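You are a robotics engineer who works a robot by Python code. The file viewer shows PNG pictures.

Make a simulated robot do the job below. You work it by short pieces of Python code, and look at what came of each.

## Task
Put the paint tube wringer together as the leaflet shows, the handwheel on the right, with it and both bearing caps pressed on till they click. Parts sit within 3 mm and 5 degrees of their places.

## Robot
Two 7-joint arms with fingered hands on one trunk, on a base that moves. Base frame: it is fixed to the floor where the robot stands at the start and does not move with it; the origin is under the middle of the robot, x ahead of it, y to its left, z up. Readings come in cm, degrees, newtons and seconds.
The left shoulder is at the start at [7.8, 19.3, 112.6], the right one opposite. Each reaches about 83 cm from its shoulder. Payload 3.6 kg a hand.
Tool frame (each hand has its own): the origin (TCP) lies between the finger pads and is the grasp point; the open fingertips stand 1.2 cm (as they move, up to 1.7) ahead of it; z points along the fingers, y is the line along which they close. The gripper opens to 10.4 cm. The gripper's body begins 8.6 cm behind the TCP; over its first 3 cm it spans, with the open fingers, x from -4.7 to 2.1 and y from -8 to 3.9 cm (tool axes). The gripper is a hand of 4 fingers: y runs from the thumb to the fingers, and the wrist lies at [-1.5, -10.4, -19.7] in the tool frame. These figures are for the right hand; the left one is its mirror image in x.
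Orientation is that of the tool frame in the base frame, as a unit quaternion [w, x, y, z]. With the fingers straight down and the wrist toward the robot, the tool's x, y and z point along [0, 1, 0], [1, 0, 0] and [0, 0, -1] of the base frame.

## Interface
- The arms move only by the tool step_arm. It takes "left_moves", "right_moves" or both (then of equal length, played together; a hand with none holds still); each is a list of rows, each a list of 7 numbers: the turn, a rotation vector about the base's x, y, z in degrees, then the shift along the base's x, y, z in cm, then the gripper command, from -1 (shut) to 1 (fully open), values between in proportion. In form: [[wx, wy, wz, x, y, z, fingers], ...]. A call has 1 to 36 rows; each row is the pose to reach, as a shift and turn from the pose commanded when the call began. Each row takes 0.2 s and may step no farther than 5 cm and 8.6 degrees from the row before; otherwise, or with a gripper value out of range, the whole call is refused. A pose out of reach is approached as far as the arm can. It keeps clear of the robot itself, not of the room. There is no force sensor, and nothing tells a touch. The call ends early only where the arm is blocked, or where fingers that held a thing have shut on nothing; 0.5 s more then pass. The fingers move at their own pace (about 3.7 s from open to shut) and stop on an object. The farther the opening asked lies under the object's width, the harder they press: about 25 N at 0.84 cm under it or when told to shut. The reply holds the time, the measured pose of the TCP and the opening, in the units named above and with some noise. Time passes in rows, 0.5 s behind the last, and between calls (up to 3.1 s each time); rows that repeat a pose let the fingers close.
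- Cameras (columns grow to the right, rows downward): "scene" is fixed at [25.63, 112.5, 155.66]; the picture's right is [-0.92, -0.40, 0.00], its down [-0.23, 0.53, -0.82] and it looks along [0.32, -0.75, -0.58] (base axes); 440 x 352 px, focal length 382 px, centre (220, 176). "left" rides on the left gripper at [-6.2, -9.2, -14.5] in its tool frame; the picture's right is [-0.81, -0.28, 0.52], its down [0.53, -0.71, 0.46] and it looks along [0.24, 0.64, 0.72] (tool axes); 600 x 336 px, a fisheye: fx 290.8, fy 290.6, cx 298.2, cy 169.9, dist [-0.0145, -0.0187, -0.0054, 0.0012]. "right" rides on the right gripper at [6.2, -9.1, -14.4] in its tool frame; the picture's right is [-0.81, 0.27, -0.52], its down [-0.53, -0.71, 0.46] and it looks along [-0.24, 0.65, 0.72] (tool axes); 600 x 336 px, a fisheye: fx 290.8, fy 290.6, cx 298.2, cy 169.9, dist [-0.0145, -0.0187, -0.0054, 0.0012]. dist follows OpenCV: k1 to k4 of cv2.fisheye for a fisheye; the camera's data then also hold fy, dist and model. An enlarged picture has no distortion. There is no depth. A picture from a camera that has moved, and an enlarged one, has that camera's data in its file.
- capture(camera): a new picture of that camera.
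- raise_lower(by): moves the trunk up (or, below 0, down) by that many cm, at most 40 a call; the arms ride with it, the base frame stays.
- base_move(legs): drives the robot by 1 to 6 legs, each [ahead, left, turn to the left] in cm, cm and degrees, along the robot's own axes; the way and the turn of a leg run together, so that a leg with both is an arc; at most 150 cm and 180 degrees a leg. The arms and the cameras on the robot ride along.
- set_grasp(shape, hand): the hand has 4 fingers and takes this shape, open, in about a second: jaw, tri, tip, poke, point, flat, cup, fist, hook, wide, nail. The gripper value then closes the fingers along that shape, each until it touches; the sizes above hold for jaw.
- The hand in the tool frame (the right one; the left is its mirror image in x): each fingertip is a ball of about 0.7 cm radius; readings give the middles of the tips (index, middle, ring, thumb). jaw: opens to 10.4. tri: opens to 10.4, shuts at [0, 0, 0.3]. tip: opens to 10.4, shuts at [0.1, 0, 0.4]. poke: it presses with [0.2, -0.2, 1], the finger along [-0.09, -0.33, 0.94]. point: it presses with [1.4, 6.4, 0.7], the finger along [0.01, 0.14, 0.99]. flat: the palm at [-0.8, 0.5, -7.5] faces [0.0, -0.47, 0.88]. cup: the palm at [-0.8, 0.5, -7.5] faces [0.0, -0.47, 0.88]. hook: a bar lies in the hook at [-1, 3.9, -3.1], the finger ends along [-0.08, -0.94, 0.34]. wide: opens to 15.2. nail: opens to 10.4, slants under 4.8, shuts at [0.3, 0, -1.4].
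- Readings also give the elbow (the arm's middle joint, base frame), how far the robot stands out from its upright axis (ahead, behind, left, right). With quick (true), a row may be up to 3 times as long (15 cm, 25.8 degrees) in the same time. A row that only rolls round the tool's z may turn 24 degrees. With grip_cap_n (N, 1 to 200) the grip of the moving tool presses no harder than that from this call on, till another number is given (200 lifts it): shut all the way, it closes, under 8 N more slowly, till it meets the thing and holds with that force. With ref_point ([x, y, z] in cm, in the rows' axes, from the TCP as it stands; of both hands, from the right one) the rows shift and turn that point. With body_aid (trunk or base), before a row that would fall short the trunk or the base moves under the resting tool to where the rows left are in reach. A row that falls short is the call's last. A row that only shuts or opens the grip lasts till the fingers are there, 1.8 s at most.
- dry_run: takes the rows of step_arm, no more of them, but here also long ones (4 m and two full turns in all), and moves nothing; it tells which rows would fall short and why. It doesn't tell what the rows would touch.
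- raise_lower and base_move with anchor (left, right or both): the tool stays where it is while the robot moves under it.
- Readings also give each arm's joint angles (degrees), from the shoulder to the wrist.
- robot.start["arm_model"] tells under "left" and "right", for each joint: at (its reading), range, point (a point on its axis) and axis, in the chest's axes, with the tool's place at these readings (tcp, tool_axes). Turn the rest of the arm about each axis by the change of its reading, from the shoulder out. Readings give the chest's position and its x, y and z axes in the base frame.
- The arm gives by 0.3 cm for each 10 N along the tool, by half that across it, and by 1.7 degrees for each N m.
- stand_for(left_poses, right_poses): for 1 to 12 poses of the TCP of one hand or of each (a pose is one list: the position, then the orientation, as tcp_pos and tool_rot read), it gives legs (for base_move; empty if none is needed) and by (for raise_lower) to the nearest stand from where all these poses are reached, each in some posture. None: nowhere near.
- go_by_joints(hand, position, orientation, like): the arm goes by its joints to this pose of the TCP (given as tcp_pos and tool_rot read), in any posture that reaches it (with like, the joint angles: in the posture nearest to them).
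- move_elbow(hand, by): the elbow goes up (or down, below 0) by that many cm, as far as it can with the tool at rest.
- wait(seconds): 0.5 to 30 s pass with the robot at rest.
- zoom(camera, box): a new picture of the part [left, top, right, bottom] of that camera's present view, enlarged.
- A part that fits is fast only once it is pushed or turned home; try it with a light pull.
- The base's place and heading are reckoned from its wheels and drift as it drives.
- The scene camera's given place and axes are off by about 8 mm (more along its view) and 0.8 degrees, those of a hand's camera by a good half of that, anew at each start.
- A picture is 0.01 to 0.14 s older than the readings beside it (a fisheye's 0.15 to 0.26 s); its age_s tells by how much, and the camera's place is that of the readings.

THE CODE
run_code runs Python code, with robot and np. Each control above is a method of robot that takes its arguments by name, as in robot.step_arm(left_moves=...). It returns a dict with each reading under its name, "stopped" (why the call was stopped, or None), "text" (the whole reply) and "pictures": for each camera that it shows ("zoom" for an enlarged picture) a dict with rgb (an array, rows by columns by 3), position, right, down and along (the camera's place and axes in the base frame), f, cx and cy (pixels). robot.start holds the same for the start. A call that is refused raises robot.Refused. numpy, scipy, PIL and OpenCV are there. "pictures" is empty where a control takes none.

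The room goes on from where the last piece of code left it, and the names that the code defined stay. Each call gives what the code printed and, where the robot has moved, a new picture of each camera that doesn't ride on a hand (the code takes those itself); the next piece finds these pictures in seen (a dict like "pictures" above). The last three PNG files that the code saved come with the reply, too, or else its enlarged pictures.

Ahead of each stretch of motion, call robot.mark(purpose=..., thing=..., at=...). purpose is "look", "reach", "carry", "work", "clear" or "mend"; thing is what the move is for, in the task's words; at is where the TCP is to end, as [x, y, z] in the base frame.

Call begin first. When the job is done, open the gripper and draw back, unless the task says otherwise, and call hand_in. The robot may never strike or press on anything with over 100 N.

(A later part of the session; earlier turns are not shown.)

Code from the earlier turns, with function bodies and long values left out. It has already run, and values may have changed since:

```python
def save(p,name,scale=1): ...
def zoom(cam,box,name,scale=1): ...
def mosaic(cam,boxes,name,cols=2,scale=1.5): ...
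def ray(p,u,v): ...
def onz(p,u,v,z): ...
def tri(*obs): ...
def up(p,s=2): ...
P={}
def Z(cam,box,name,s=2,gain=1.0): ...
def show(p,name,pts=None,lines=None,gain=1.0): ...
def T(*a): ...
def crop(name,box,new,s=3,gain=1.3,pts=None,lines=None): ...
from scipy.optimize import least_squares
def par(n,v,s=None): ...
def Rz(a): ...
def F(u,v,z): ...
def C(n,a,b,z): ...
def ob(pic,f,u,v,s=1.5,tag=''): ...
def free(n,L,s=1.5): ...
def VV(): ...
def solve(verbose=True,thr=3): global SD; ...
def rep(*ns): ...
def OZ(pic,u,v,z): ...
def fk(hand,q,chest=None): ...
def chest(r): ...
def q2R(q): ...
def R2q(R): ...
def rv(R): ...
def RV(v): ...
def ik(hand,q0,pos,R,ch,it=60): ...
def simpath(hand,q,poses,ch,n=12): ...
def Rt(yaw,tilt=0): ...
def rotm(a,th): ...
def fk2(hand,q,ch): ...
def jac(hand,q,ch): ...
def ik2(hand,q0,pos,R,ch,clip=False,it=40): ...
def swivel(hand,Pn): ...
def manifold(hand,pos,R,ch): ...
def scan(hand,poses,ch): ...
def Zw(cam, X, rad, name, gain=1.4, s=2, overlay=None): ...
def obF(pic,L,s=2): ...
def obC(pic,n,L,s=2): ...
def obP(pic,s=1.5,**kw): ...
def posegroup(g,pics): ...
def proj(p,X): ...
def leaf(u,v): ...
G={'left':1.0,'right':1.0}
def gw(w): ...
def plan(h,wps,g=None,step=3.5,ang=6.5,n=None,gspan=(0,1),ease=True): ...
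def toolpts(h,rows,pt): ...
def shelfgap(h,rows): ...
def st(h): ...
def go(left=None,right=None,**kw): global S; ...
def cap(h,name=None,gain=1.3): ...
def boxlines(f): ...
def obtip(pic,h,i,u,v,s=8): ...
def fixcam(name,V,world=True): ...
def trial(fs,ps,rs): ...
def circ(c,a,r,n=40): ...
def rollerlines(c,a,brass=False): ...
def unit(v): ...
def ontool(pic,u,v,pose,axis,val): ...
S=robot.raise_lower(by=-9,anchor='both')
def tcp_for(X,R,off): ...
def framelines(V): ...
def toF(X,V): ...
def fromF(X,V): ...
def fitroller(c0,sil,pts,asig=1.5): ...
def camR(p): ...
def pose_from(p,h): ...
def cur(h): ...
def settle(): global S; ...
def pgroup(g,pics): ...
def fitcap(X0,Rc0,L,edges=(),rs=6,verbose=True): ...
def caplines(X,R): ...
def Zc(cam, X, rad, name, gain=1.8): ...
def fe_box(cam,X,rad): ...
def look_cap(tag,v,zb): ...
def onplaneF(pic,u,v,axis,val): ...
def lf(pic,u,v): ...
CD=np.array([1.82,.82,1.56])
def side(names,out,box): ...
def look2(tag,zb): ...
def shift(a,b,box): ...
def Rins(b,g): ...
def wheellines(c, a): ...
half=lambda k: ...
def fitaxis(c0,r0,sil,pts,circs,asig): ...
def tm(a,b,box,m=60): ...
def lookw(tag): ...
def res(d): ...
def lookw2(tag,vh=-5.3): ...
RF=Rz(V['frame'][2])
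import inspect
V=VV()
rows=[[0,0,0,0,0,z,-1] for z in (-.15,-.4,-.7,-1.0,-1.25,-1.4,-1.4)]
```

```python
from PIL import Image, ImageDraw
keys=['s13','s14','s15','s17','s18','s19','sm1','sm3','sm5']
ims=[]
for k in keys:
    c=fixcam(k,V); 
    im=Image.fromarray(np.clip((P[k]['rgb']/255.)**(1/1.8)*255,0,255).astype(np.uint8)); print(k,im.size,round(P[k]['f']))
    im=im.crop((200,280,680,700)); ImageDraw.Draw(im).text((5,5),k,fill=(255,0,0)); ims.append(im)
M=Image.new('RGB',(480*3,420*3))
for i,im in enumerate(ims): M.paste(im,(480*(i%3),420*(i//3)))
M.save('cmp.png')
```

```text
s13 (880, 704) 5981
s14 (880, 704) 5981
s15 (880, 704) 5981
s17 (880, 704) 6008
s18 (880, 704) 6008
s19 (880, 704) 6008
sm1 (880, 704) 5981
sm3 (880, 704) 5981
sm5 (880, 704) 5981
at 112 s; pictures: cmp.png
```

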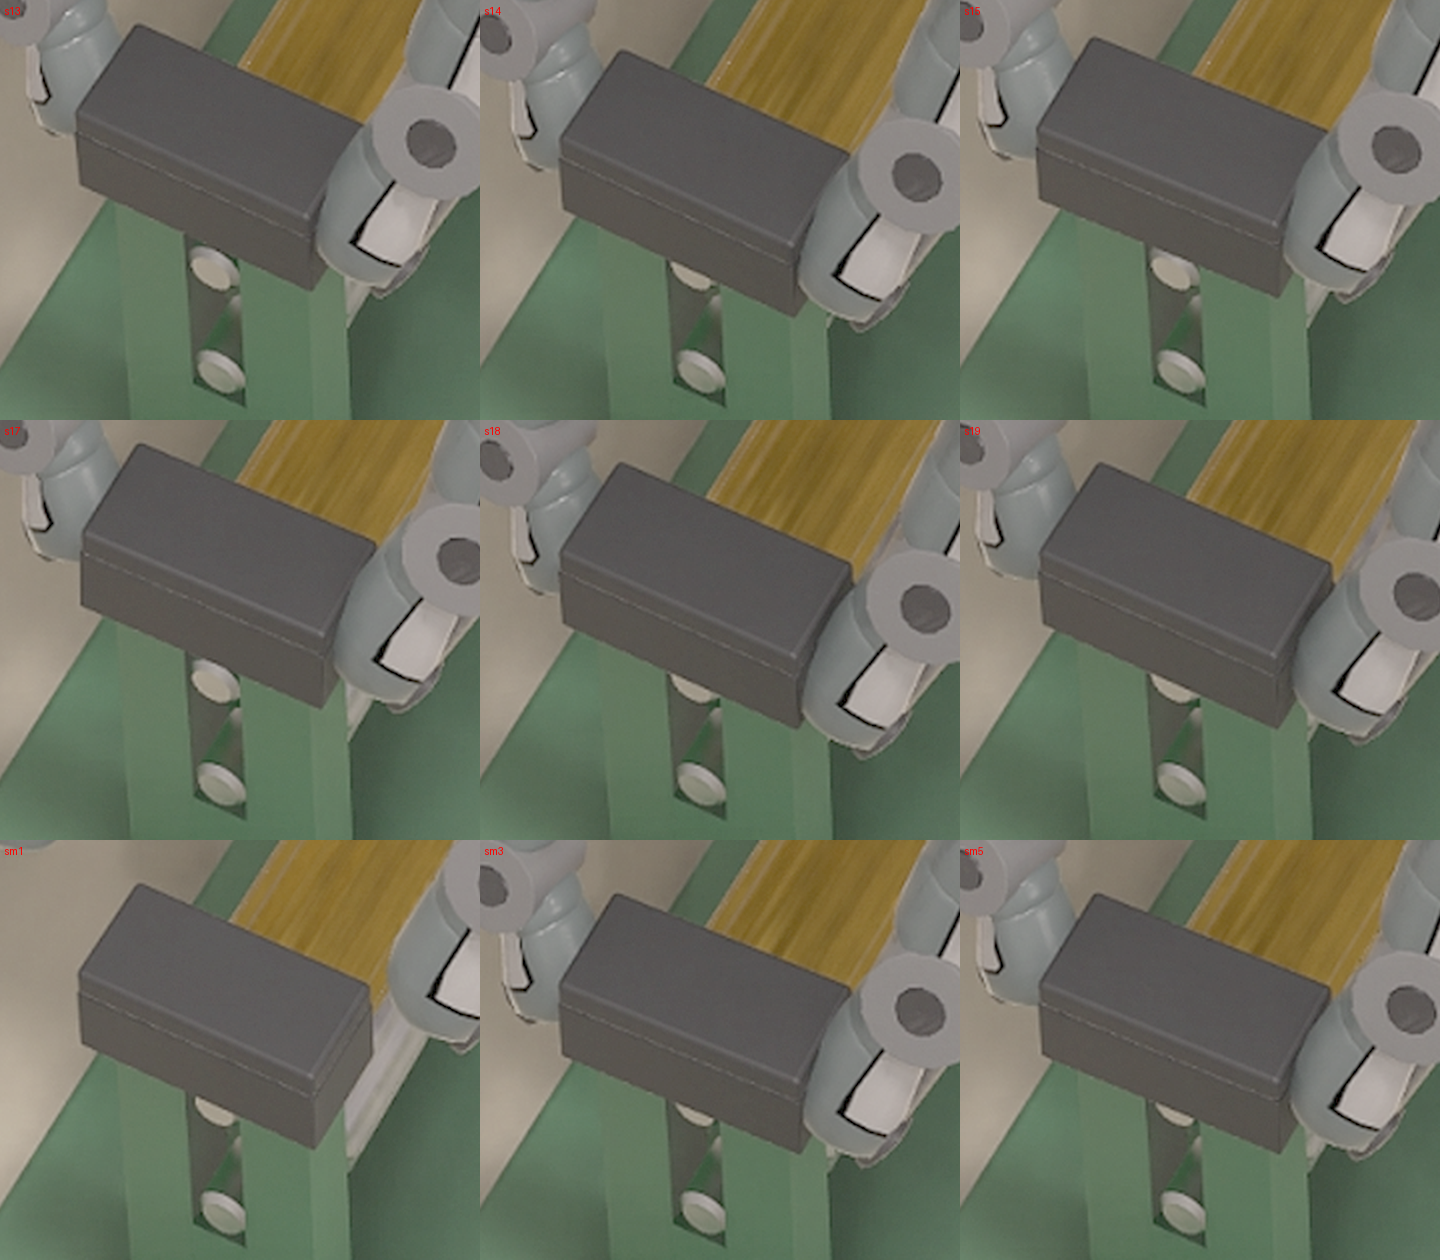

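```python
p,R=cur('right')
wps=[(p+[0,-.6,3.2],R),(p+[-4,-6,8],R),(np.array([42,56,96.]),R)]
simpath('right',S['right_joint angles'],[(str(i),a,b) for i,(a,b) in enumerate(wps)],chest(S))
Gs=G['right']; G['right']=gw(5.2)
rows=plan('right',wps,step=3.5); G['right']=Gs
print(len(rows),shelfgap('right',rows))
for pt in ([0,3.2,.4],[0,-3.3,.3],[-2.45,-.61,-6]):
    print(np.array([toF(x,V) for x in toolpts('right',rows,pt)]).round(1).tolist())
d=robot.dry_run(right_moves=rows)['text']; print(d)
if d.startswith('every row is in reach'):
    robot.mark(purpose='clear',thing='left bearing cap',at=[42,56,96])
    go(right=[[0,0,0,0,0,0,gw(5.2)]])
    if S['right_gripper_width']>4.6:
        go(right=rows,grip_cap_n=200)
        look_cap('m6',4.2,6.65)
        Z('scene',[170,248,250,332],'ov2',gain=1.5)
        print(tm('sm5','sm6',[300,440,500,600],30))
```

```text
0        err 0.00 q [ 130.  -12.  -90.   91. -128.   79.  -63.] elbow [ 43.  31. 107.] min y,z 31.0 105.0 wrist [ 40.  59. 106.] d 46.3
1        err 0.01 q [ 135.   -3.  -84.  108. -123.   88.  -58.] elbow [ 44.  26. 109.] min y,z 26.0 107.0 wrist [ 36.  54. 111.] d 40.1
2        err 0.01 q [ 137.    6.  -79.  127. -117.   96.  -52.] elbow [ 44.  21. 111.] min y,z 21.0 110.0 wrist [ 31.  47. 113.] d 32.2
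8 22.88101899160394
[[3.2, 4.1, 8.8], [3.2, 3.6, 11.1], [2.0, 1.6, 13.5], [0.2, -0.8, 15.1], [-1.6, -3.4, 16.3], [-3.3, -6.2, 17.2], [-4.5, -8.2, 17.5], [-5.1, -9.2, 17.6]]
[[-3.3, 4.1, 8.8], [-3.3, 3.5, 11.1], [-4.5, 1.5, 13.5], [-6.3, -0.9, 15.1], [-8.1, -3.5, 16.3], [-9.8, -6.3, 17.2], [-11.0, -8.3, 17.6], [-11.6, -9.3, 17.7]]
[[-0.6, -0.8, 13.6], [-0.6, -1.4, 15.9], [-1.8, -3.3, 18.3], [-3.6, -5.7, 19.8], [-5.4, -8.3, 21.0], [-7.1, -11.1, 21.9], [-8.3, -13.1, 22.3], [-8.9, -14.2, 22.4]]
every row is in reach
right fingertips at the last pose, as now bent (base frame): [[44.4, 56.0, 95.7], [41.6, 52.8, 100.7], [41.2, 51.0, 100.6], [39.6, 56.1, 95.8]]
{"right joints allow a turn about the tool's z of": [20.0, -130.0]}
right tcp [50.7  69.25 86.05] rot vs down [24.67 -0.47 -1.4 ] w 5.02 q [127.5, -13.0, -92.9, 89.6, -131.4, 77.4, -61.3] elbow [43.65, 31.16, 104.7] 
   tips [[0.11, 3.25, 0.34], [-0.83, -0.43, -4.79], [-2.56, -0.63, -5.54], [0.02, -3.32, 0.26]] chest [11.97, 40.64, 105.34] t 113.6
{"right joints allow a turn about the tool's z of": [270.0, -80.0]}
right tcp [41.95 55.89 96.24] rot vs down [24.86 -0.54 -1.38] w 5.16 q [144.7, 7.4, -83.4, 127.0, -113.4, 88.7, -47.9] elbow [43.19, 20.21, 114.45] 
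   tips [[0.11, 3.25, 0.34], [-0.83, -0.43, -4.79], [-2.56, -0.63, -5.54], [0.02, -3.32, 0.26]] chest [11.97, 40.64, 105.3] t 115.6
(array([-0.05,  0.02], dtype=float32), 0.96)
at 116 s; pictures: scene, sm6.png, lm6.png, ov2.png
```

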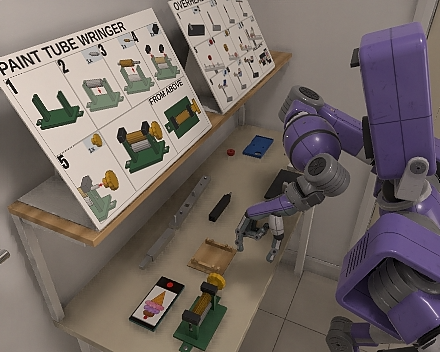

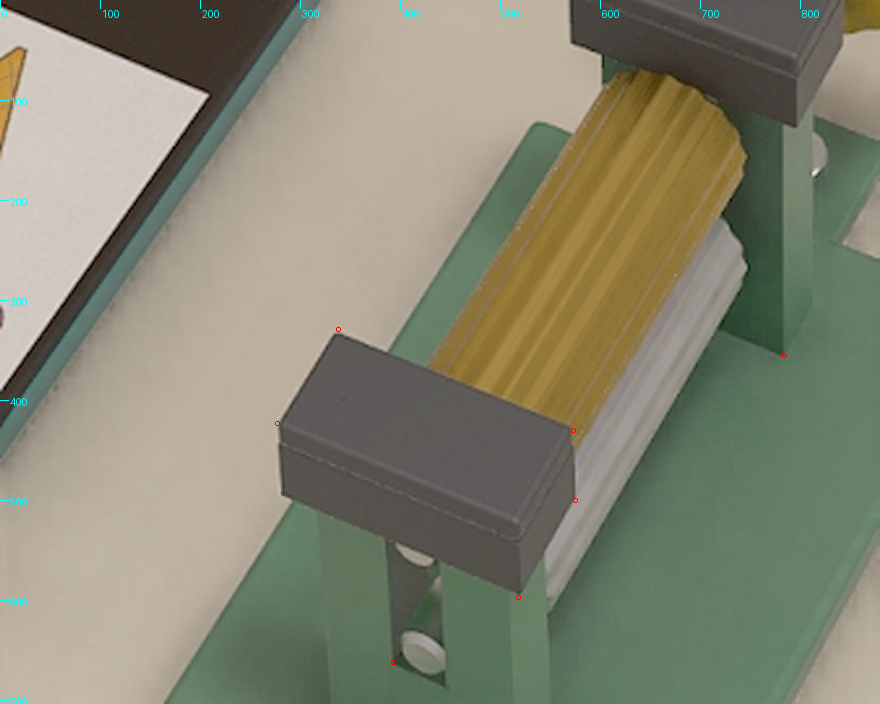

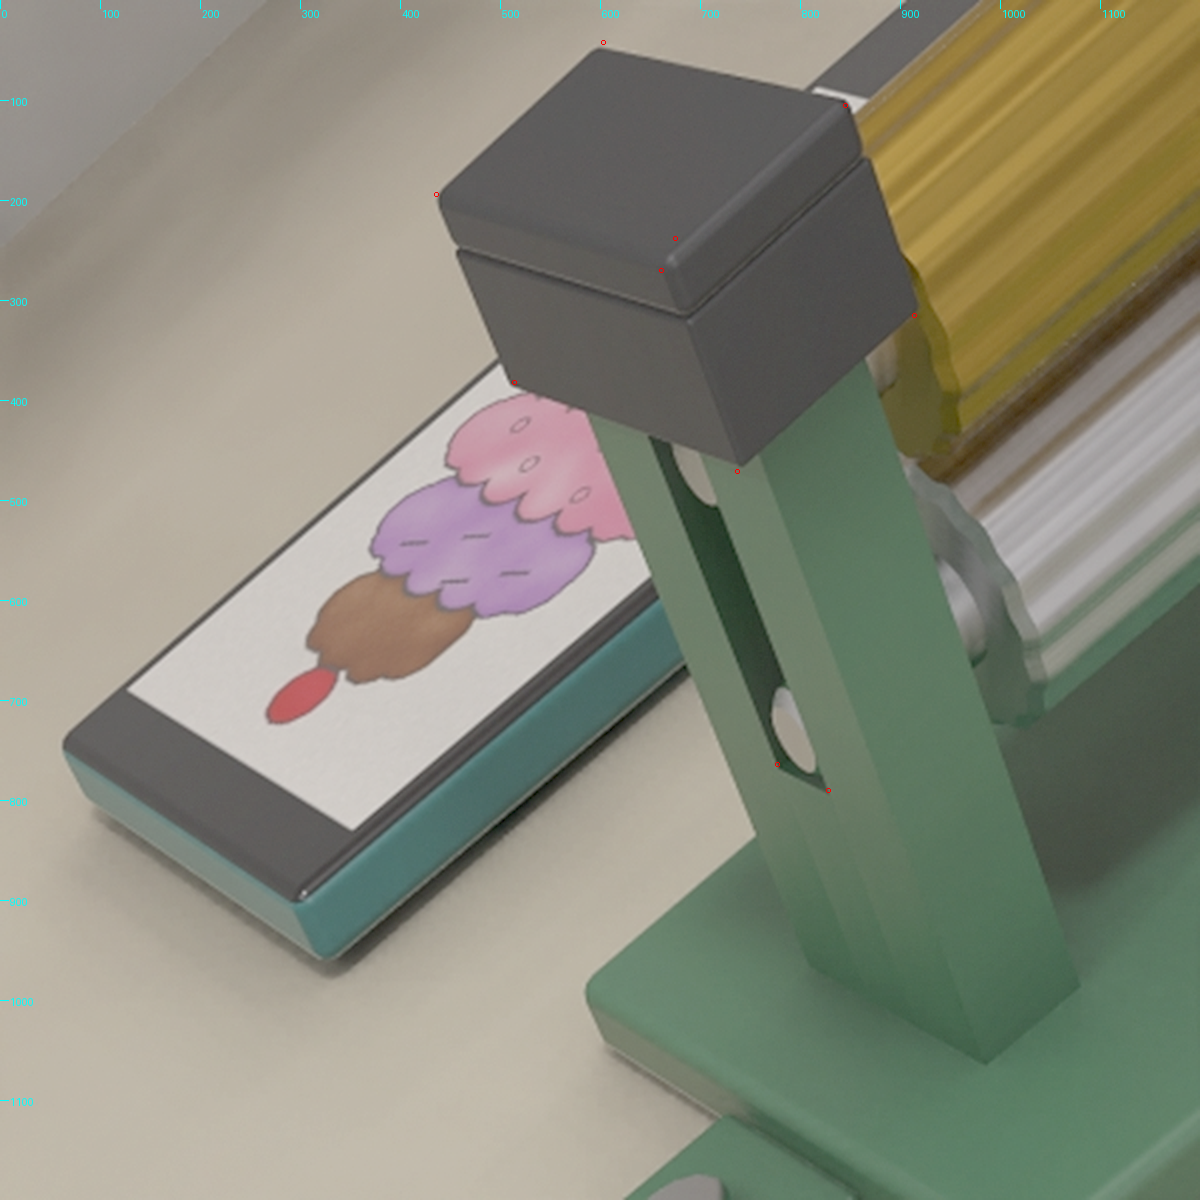

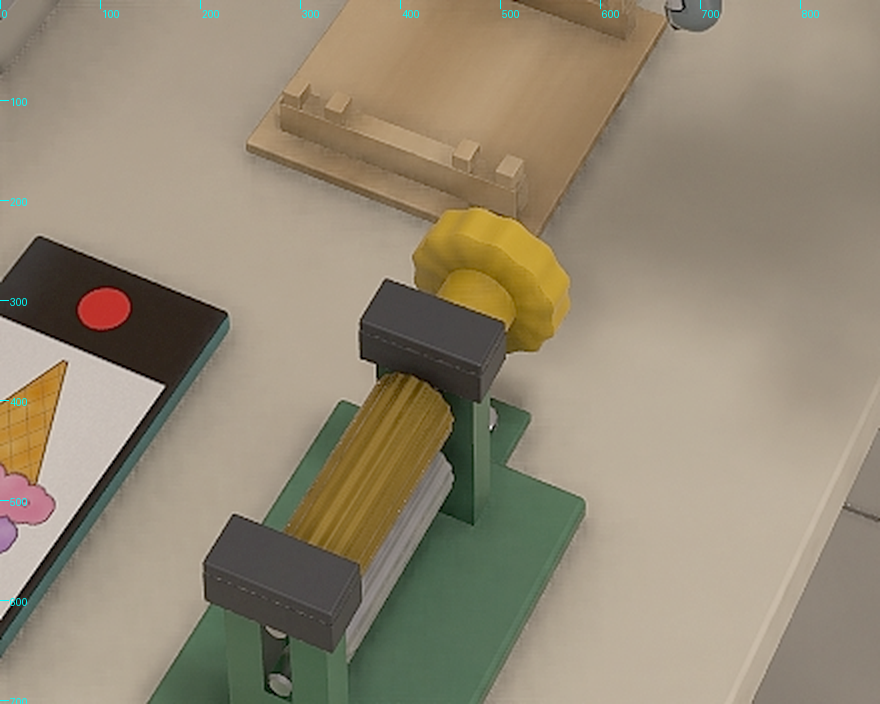

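```python
V=VV()
Rf=RF(V) if callable(RF) else RF
L=[('sm6',np.array([1,1,0]),282,495),('sm6',np.array([-1,1,0]),521,594),('sm6',np.array([-1,-1,0]),575,501),
   ('lm6',np.array([1,1,0]),512,384),('lm6',np.array([-1,1,0]),742,465),('lm6',np.array([-1,-1,0]),918,310)]
fitcap(fromF([0,4.2,6.68],V),Rf,L)
Zw('right',fromF([0,-3,6],V),8,'rfin',gain=1.5)
Z('scene',[0,10,230,230],'leaf_fin')
a=robot.start['pictures']['scene']['rgb']; b=robot.capture(camera='scene')['pictures']['scene']['rgb']
Image.fromarray(np.hstack([a[110:352,100:330],b[110:352,100:330]])).resize((1380,726),Image.LANCZOS).save('ba.png')
```

```text
cap dev [ 0.01  0.   -0.03  1.29  0.18  1.12] +- [0.02 0.02 0.02 1.15 0.54 0.43] max res 1.2
at 116 s; pictures: rfin.png, leaf_fin.png, ba.png
```

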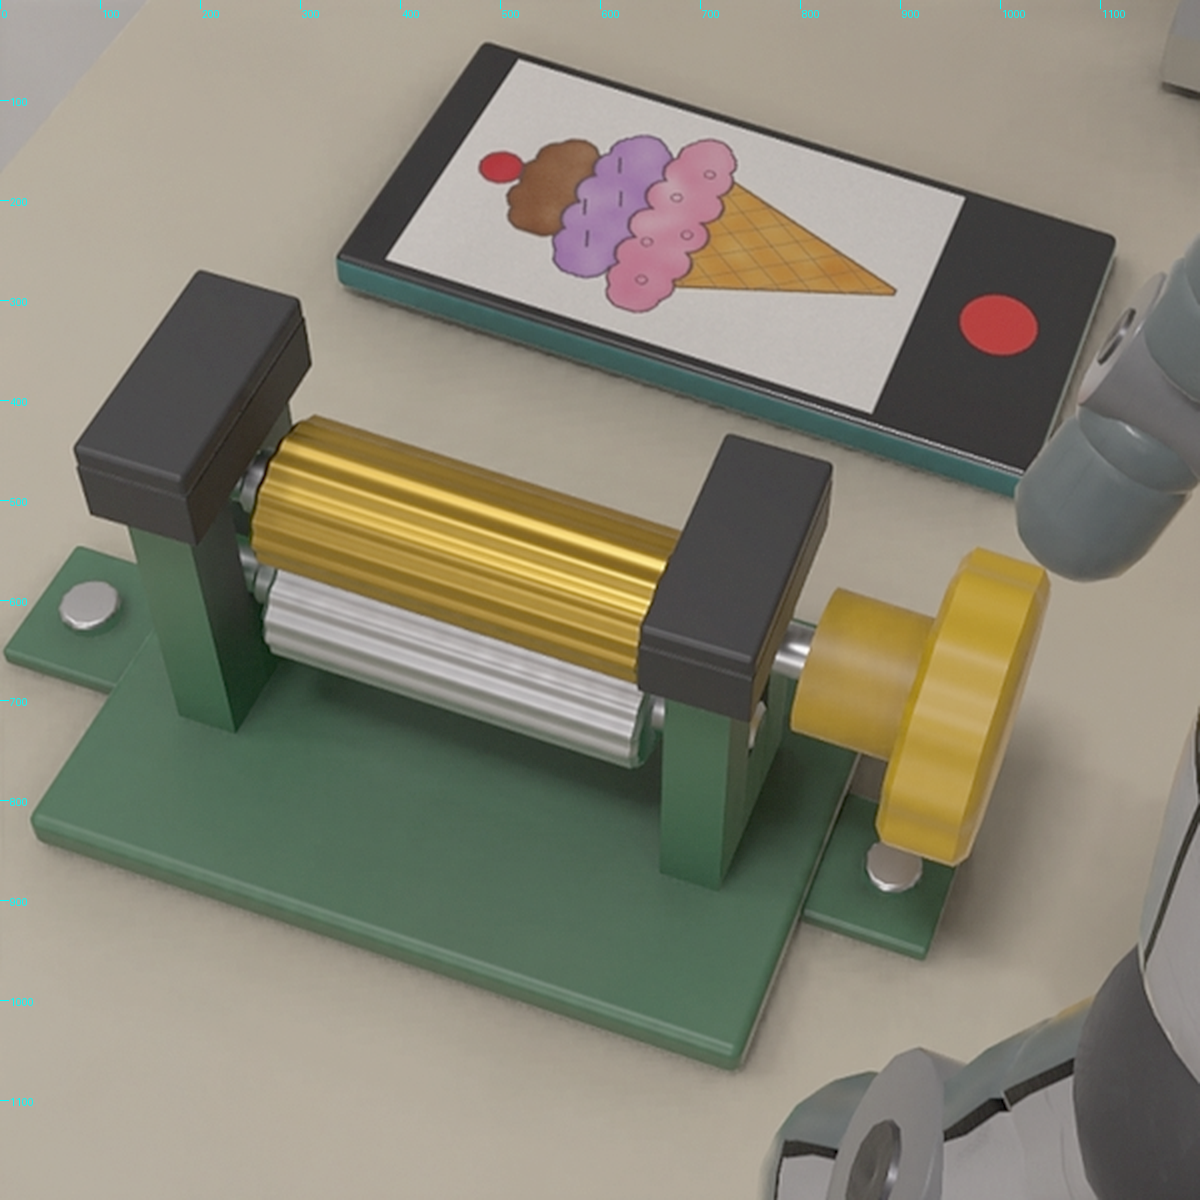

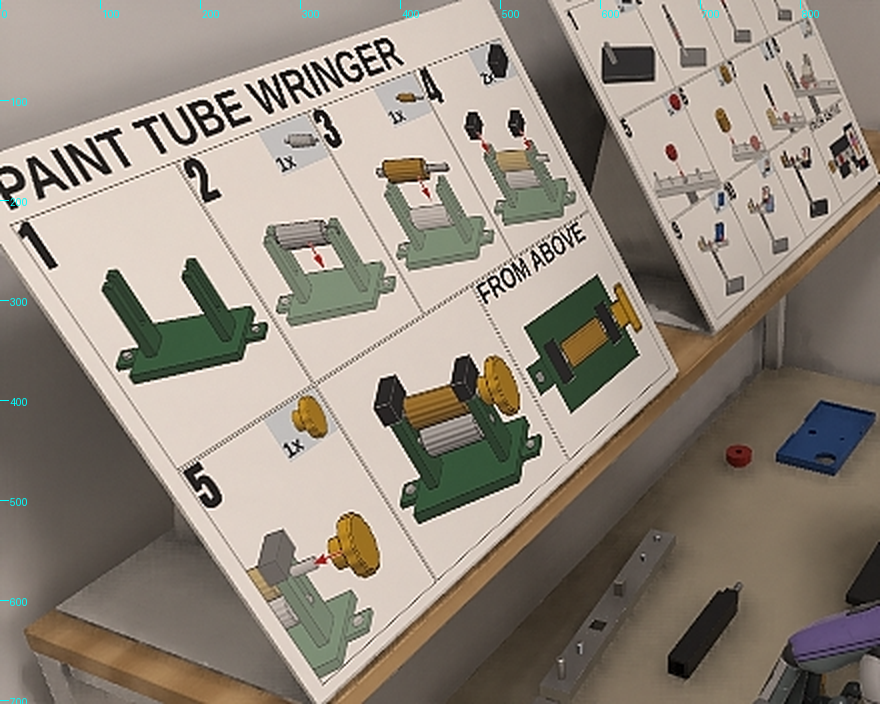

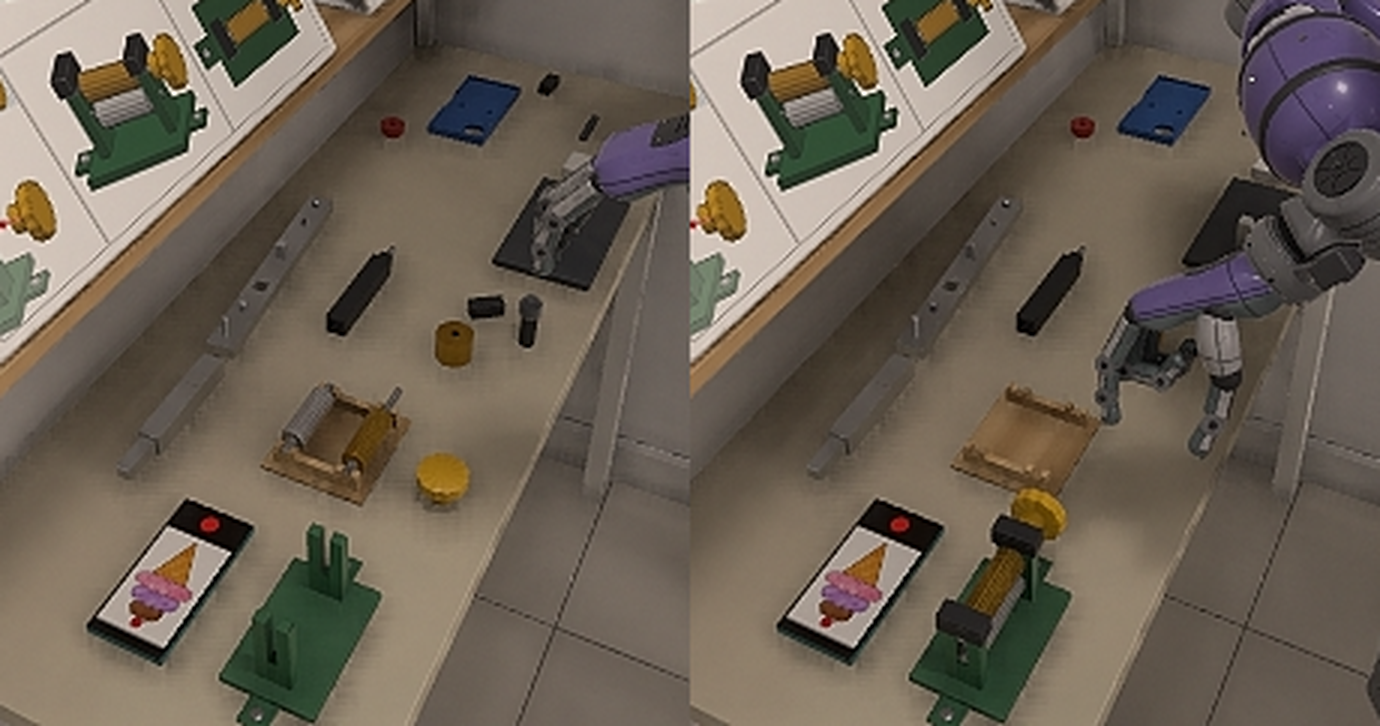

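```python
Z('scene',[155,85,215,145],'leaf_top')
import cv2
# ring of expected wheel outline in the right camera
pts=[fromF([1.0*np.cos(t),-5.44,5.98+1.0*np.sin(t)],V) for t in np.linspace(0,2*np.pi,24)]
pts+=[fromF([a*CD[0],v+b*CD[1],6.68+z*CD[2]],V) for v in (4.2,-4.2) for a in (1,-1) for b in (1,-1) for z in (0,1)]
show(fixcam('rfin',V),'rfin',pts=pts,gain=1.5)
l=robot.capture(camera='left')['pictures']['left']['rgb']; r=robot.capture(camera='right')['pictures']['right']['rgb']
Image.fromarray(np.vstack([l,r])).resize((1200,1344),Image.LANCZOS).save('hands.png')
```

```text
at 116 s; pictures: leaf_top.png, rfin.png, hands.png
```

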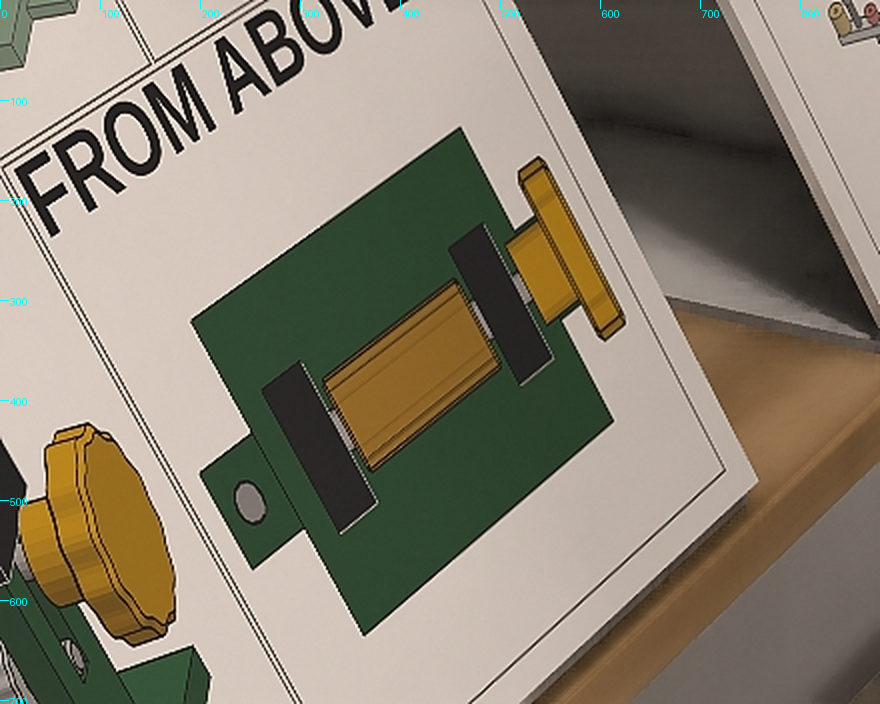

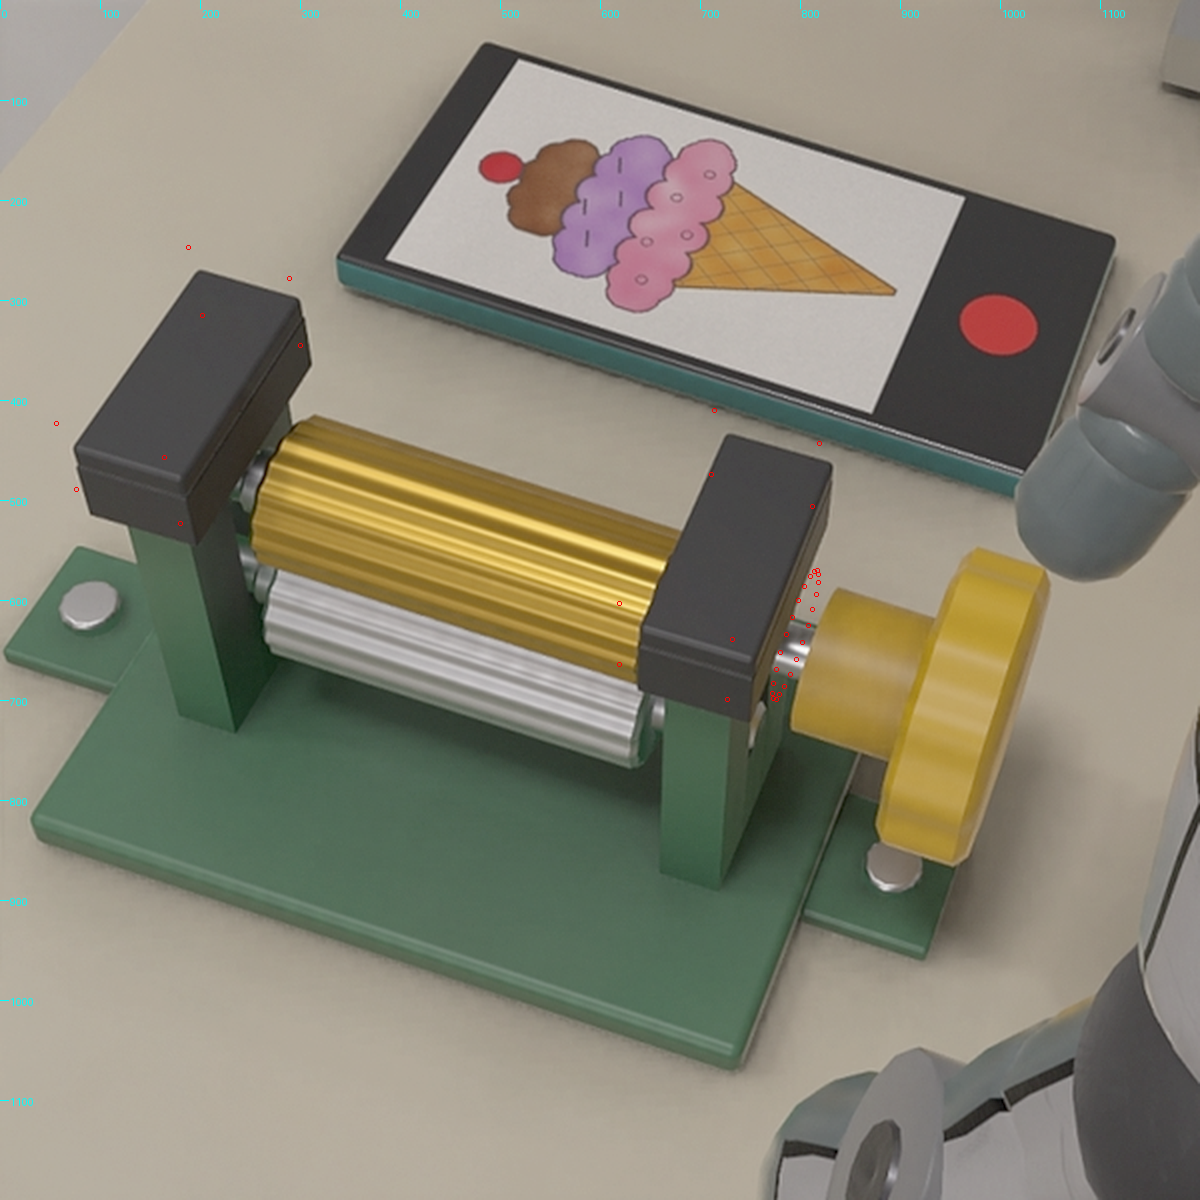

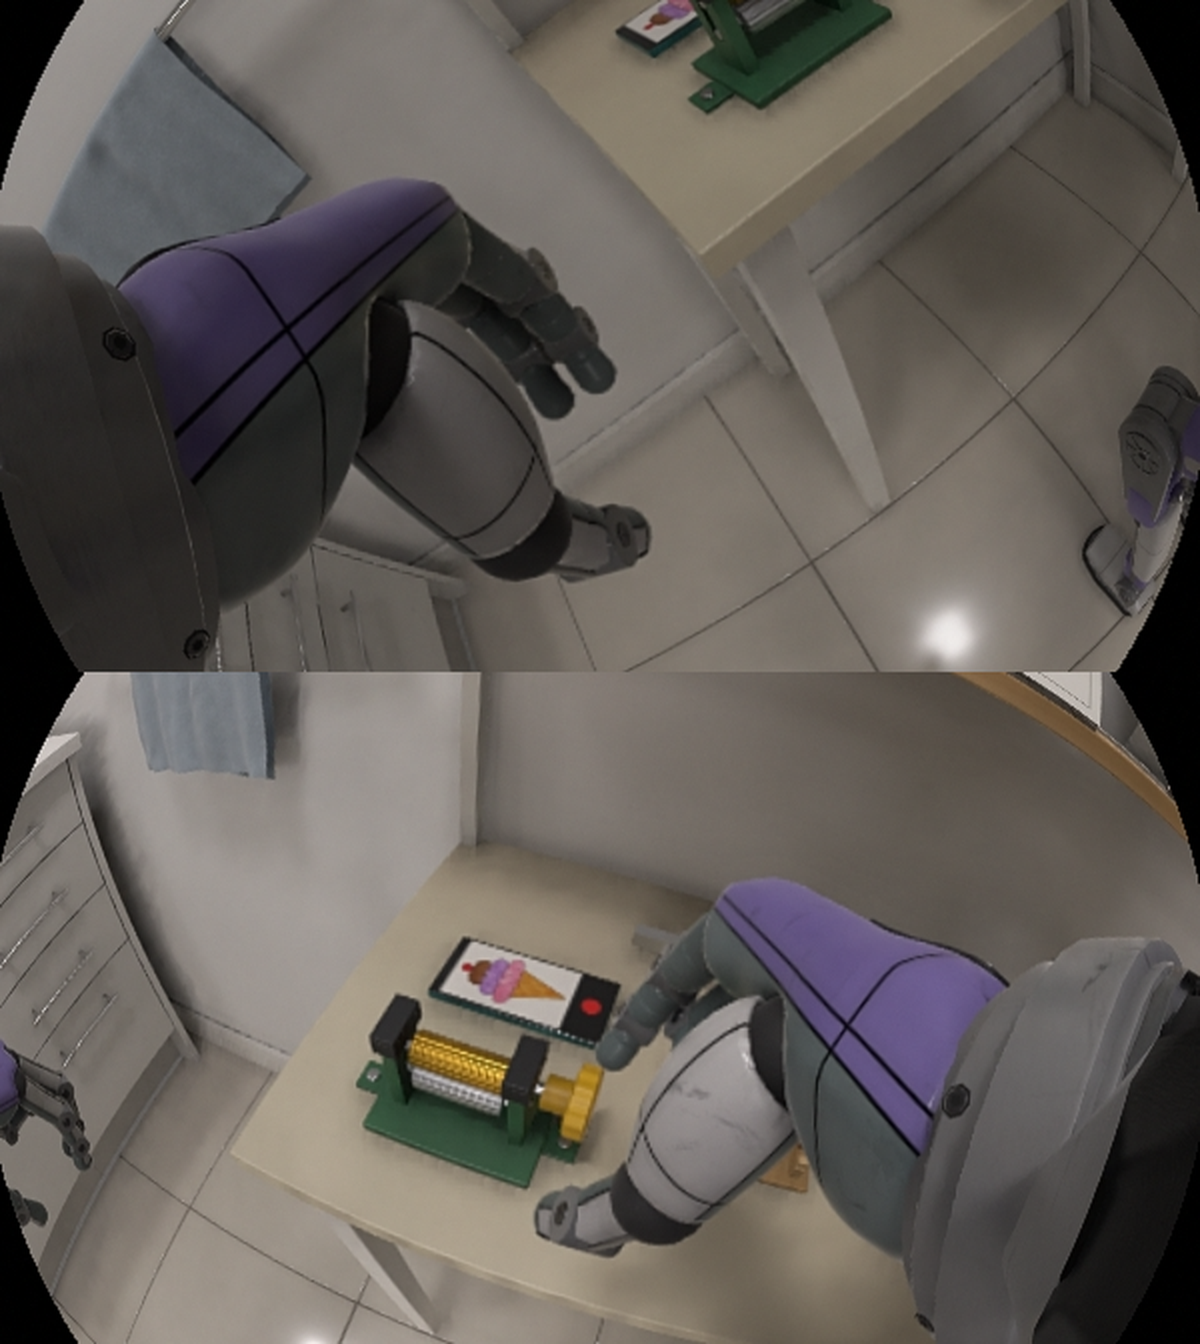

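```python
# leaflet
src=np.float32([[262,389],[341,534],[554,357],[484,223],[301,361],[378,503],[448,249],[521,385]])
dst=np.float32([[1.82,5.02],[-1.82,5.02],[-1.82,-5.02],[1.82,-5.02],[1.82,3.38],[-1.82,3.38],[1.82,-3.38],[-1.82,-3.38]])
H,_=cv2.findHomography(src,dst)
q=np.float32([[[506,243],[547,323],[518,173],[604,340],[542,157],[626,323],[323,381],[372,471],[455,281],[501,368],[191,321],[364,635],[613,421],[461,127]]])
print(cv2.perspectiveTransform(q,H)[0].round(2).tolist())
# picture
c=P['rfin']; K=np.array([[c['f'],0,c['cx']],[0,c['f'],c['cy']],[0,0,1.]])
obj=np.array([[-1.82,5.02,6.66],[-1.82,3.38,6.66],[1.82,3.38,6.66],[-1.82,-3.38,6.7],[-1.82,-5.02,6.7],[1.82,-5.02,6.7]])
img=np.array([[92,514],[196,545],[311,363],[640,688],[751,722],[828,527.]])
c0=fixcam('rfin',V)
for nm,u,v in (('pl',32,820),('pr',738,1052),('ul',234,732),('ur',721,888),('ur2',660,872),('ul2',177,714)):
    o,d=ray(c0,u-13,v-22); t=(78.6-o[2])/d[2]; print(nm,toF(o+t*d,V))
Rcw=np.array([c0['right'],c0['down'],c0['along']])@Rf; t0=-Rcw@toF(np.array(c0['position']),V)
def prj(x,X):
    Y=(RV(x[:3])@(Rcw@X.T+t0[:,None])).T+x[3:]; return Y[:,:2]/Y[:,2:]*c['f']+[c['cx'],c['cy']]
s=least_squares(lambda x:np.r_[(prj(x,obj)-img).ravel()/2,x[:3]/.7,x[3:]/.4],np.zeros(6)); print(s.x,s.fun.round(1))
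for vh in (-5.35,-5.44,-5.55):
  for r_ in (1.05,1.15):
    ring=prj(s.x,np.array([[r_*np.cos(t),vh,5.98+r_*np.sin(t)] for t in np.linspace(0,2*np.pi,200)]))
    print(vh,r_,ring[ring[:,1].argmin()].round(),ring[ring[:,1].argmax()].round(),ring[ring[:,0].argmin()].round())
print('seen: top (838,588), bottom (797,731), leftmost (791,715)')
# earlier scene pictures that show the mic and the brass weight
print([ (k,P[k]['rgb'].shape) for k in list(P)[-8:]])
```

```text
[[1.100000023841858, -5.460000038146973], [-1.0499999523162842, -5.420000076293945], [2.2699999809265137, -7.199999809265137], [-2.2699999809265137, -7.139999866485596], [2.2300000190734863, -8.369999885559082], [-2.2899999618530273, -8.270000457763672], [1.149999976158142, 3.0299999713897705], [-1.159999966621399, 3.0199999809265137], [1.1200000047683716, -3.0], [-1.190000057220459, -2.990000009536743], [3.9800000190734863, 6.019999980926514], [-3.940000057220459, 5.989999771118164], [-3.9600000381469727, -5.929999828338623], [3.9700000286102295, -6.019999980926514]]
pl [-3.89  5.96  0.58]
pr [-3.82 -5.97  0.58]
ul [-1.36  3.84  0.58]
ur [-1.29 -4.72  0.58]
ur2 [-1.36 -3.69  0.58]
ul2 [-1.37  4.86  0.58]
[ 0.22 -0.56 -0.04  0.62  0.42 -0.11] [-0.9 -0.7 -0.1  0.7  1.5  1.3 -0.5 -0.6 -1.2 -0.1  1.4 -0.7  0.3 -0.8 -0.1  1.5  1.1 -0.3]
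-5.35 1.05 [830. 586.] [787. 722.] [785. 717.]
-5.35 1.15 [833. 579.] [785. 729.] [783. 723.]
-5.44 1.05 [836. 588.] [793. 724.] [791. 719.]
-5.44 1.15 [838. 581.] [790. 730.] [789. 726.]
-5.55 1.05 [843. 590.] [800. 726.] [798. 722.]
-5.55 1.15 [845. 583.] [797. 733.] [796. 728.]
seen: top (838,588), bottom (797,731), leftmost (791,715)
[('sm5', (704, 880, 3)), ('lm5', (1200, 1200, 3)), ('sm6', (704, 880, 3)), ('lm6', (1200, 1200, 3)), ('ov2', (704, 880, 3)), ('rfin', (1200, 1200, 3)), ('leaf_fin', (704, 880, 3)), ('leaf_top', (704, 880, 3))]
at 116 s; pictures: none, as the robot has not moved
```

```python
Z('scene',[228,190,298,246],'behind',gain=1.5)
Z('scene',[250,120,320,200],'behind2',gain=1.5)
```

```text
at 116 s; pictures: behind.png, behind2.png
```

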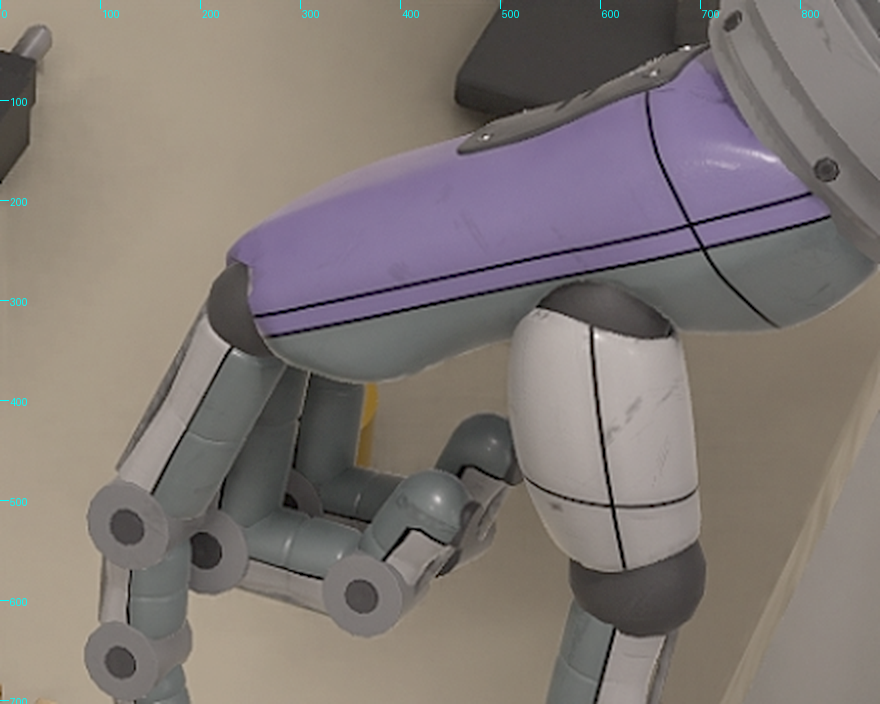

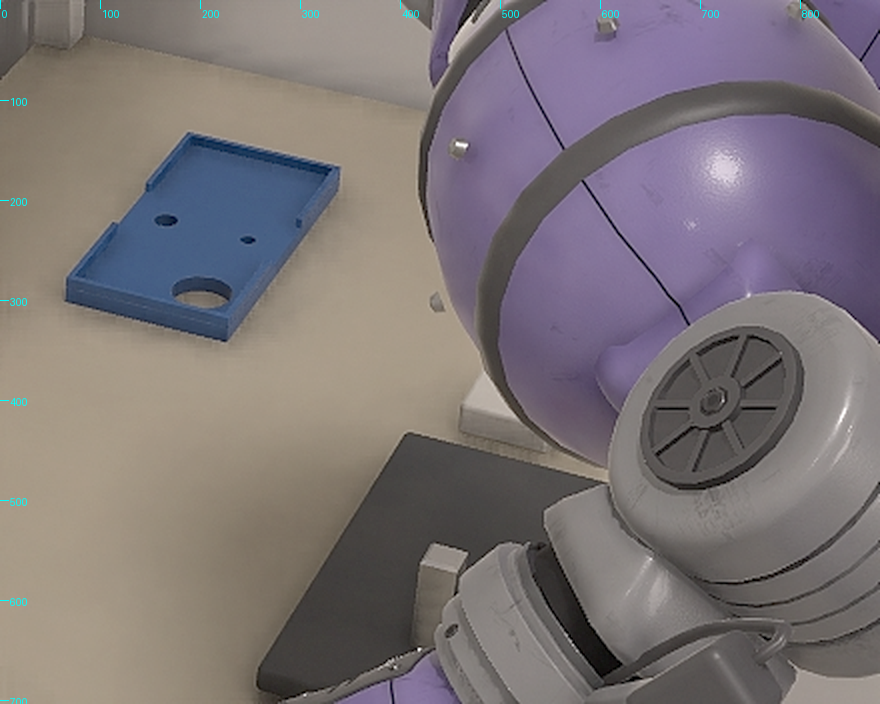

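```python
Z('left',[450,0,570,30],'lmic',gain=1.6)
```

```text
at 116 s; pictures: lmic.png
```

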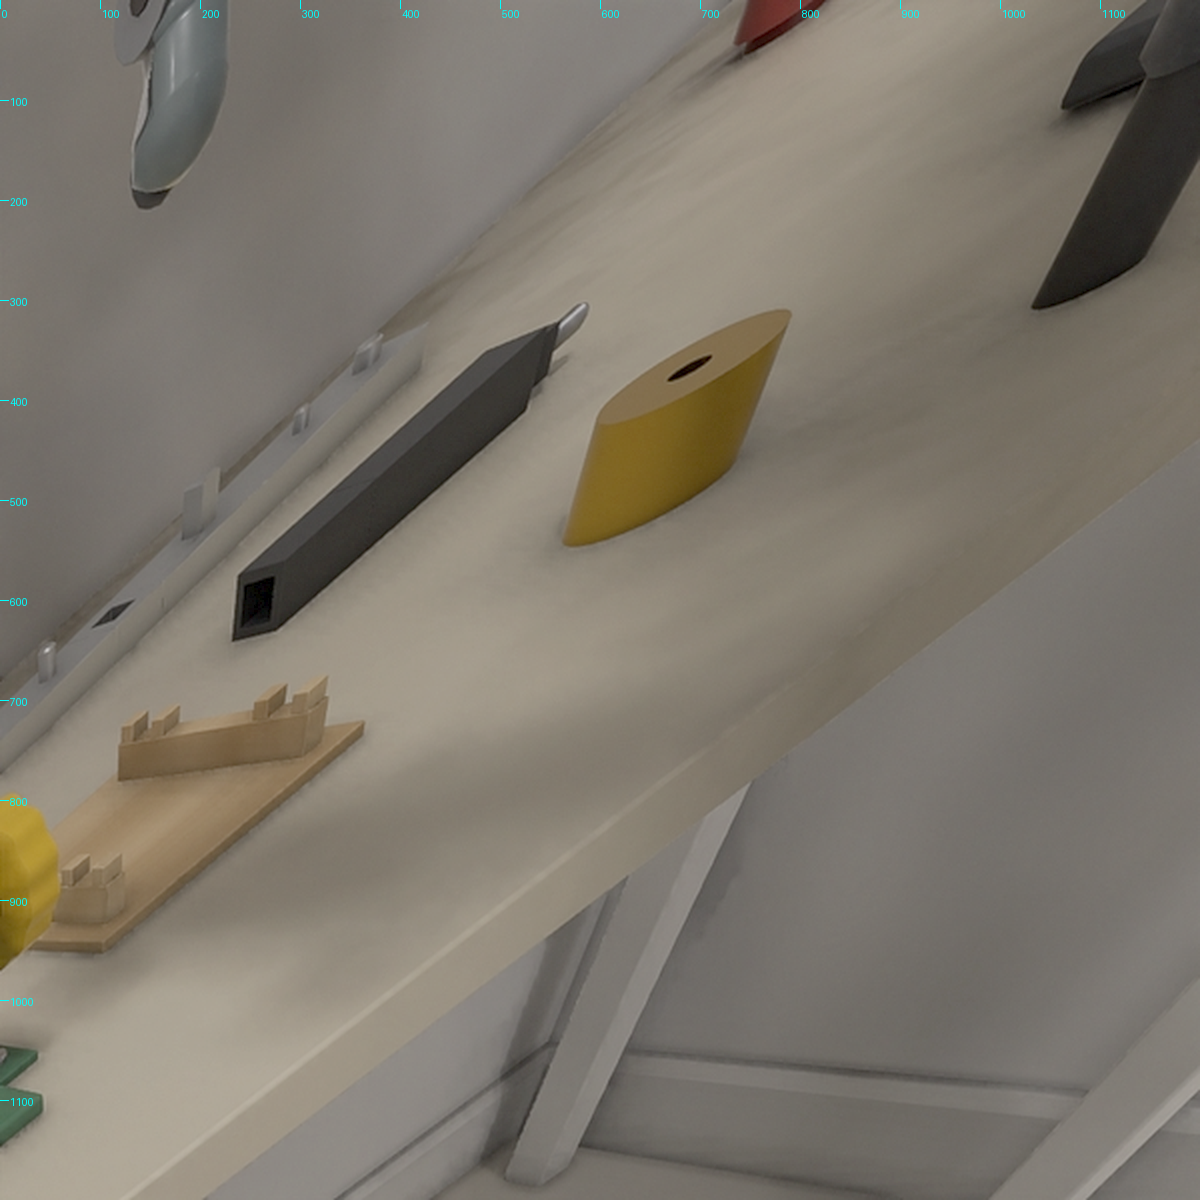

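Request:
hand_in()

```text
Handed in.
```

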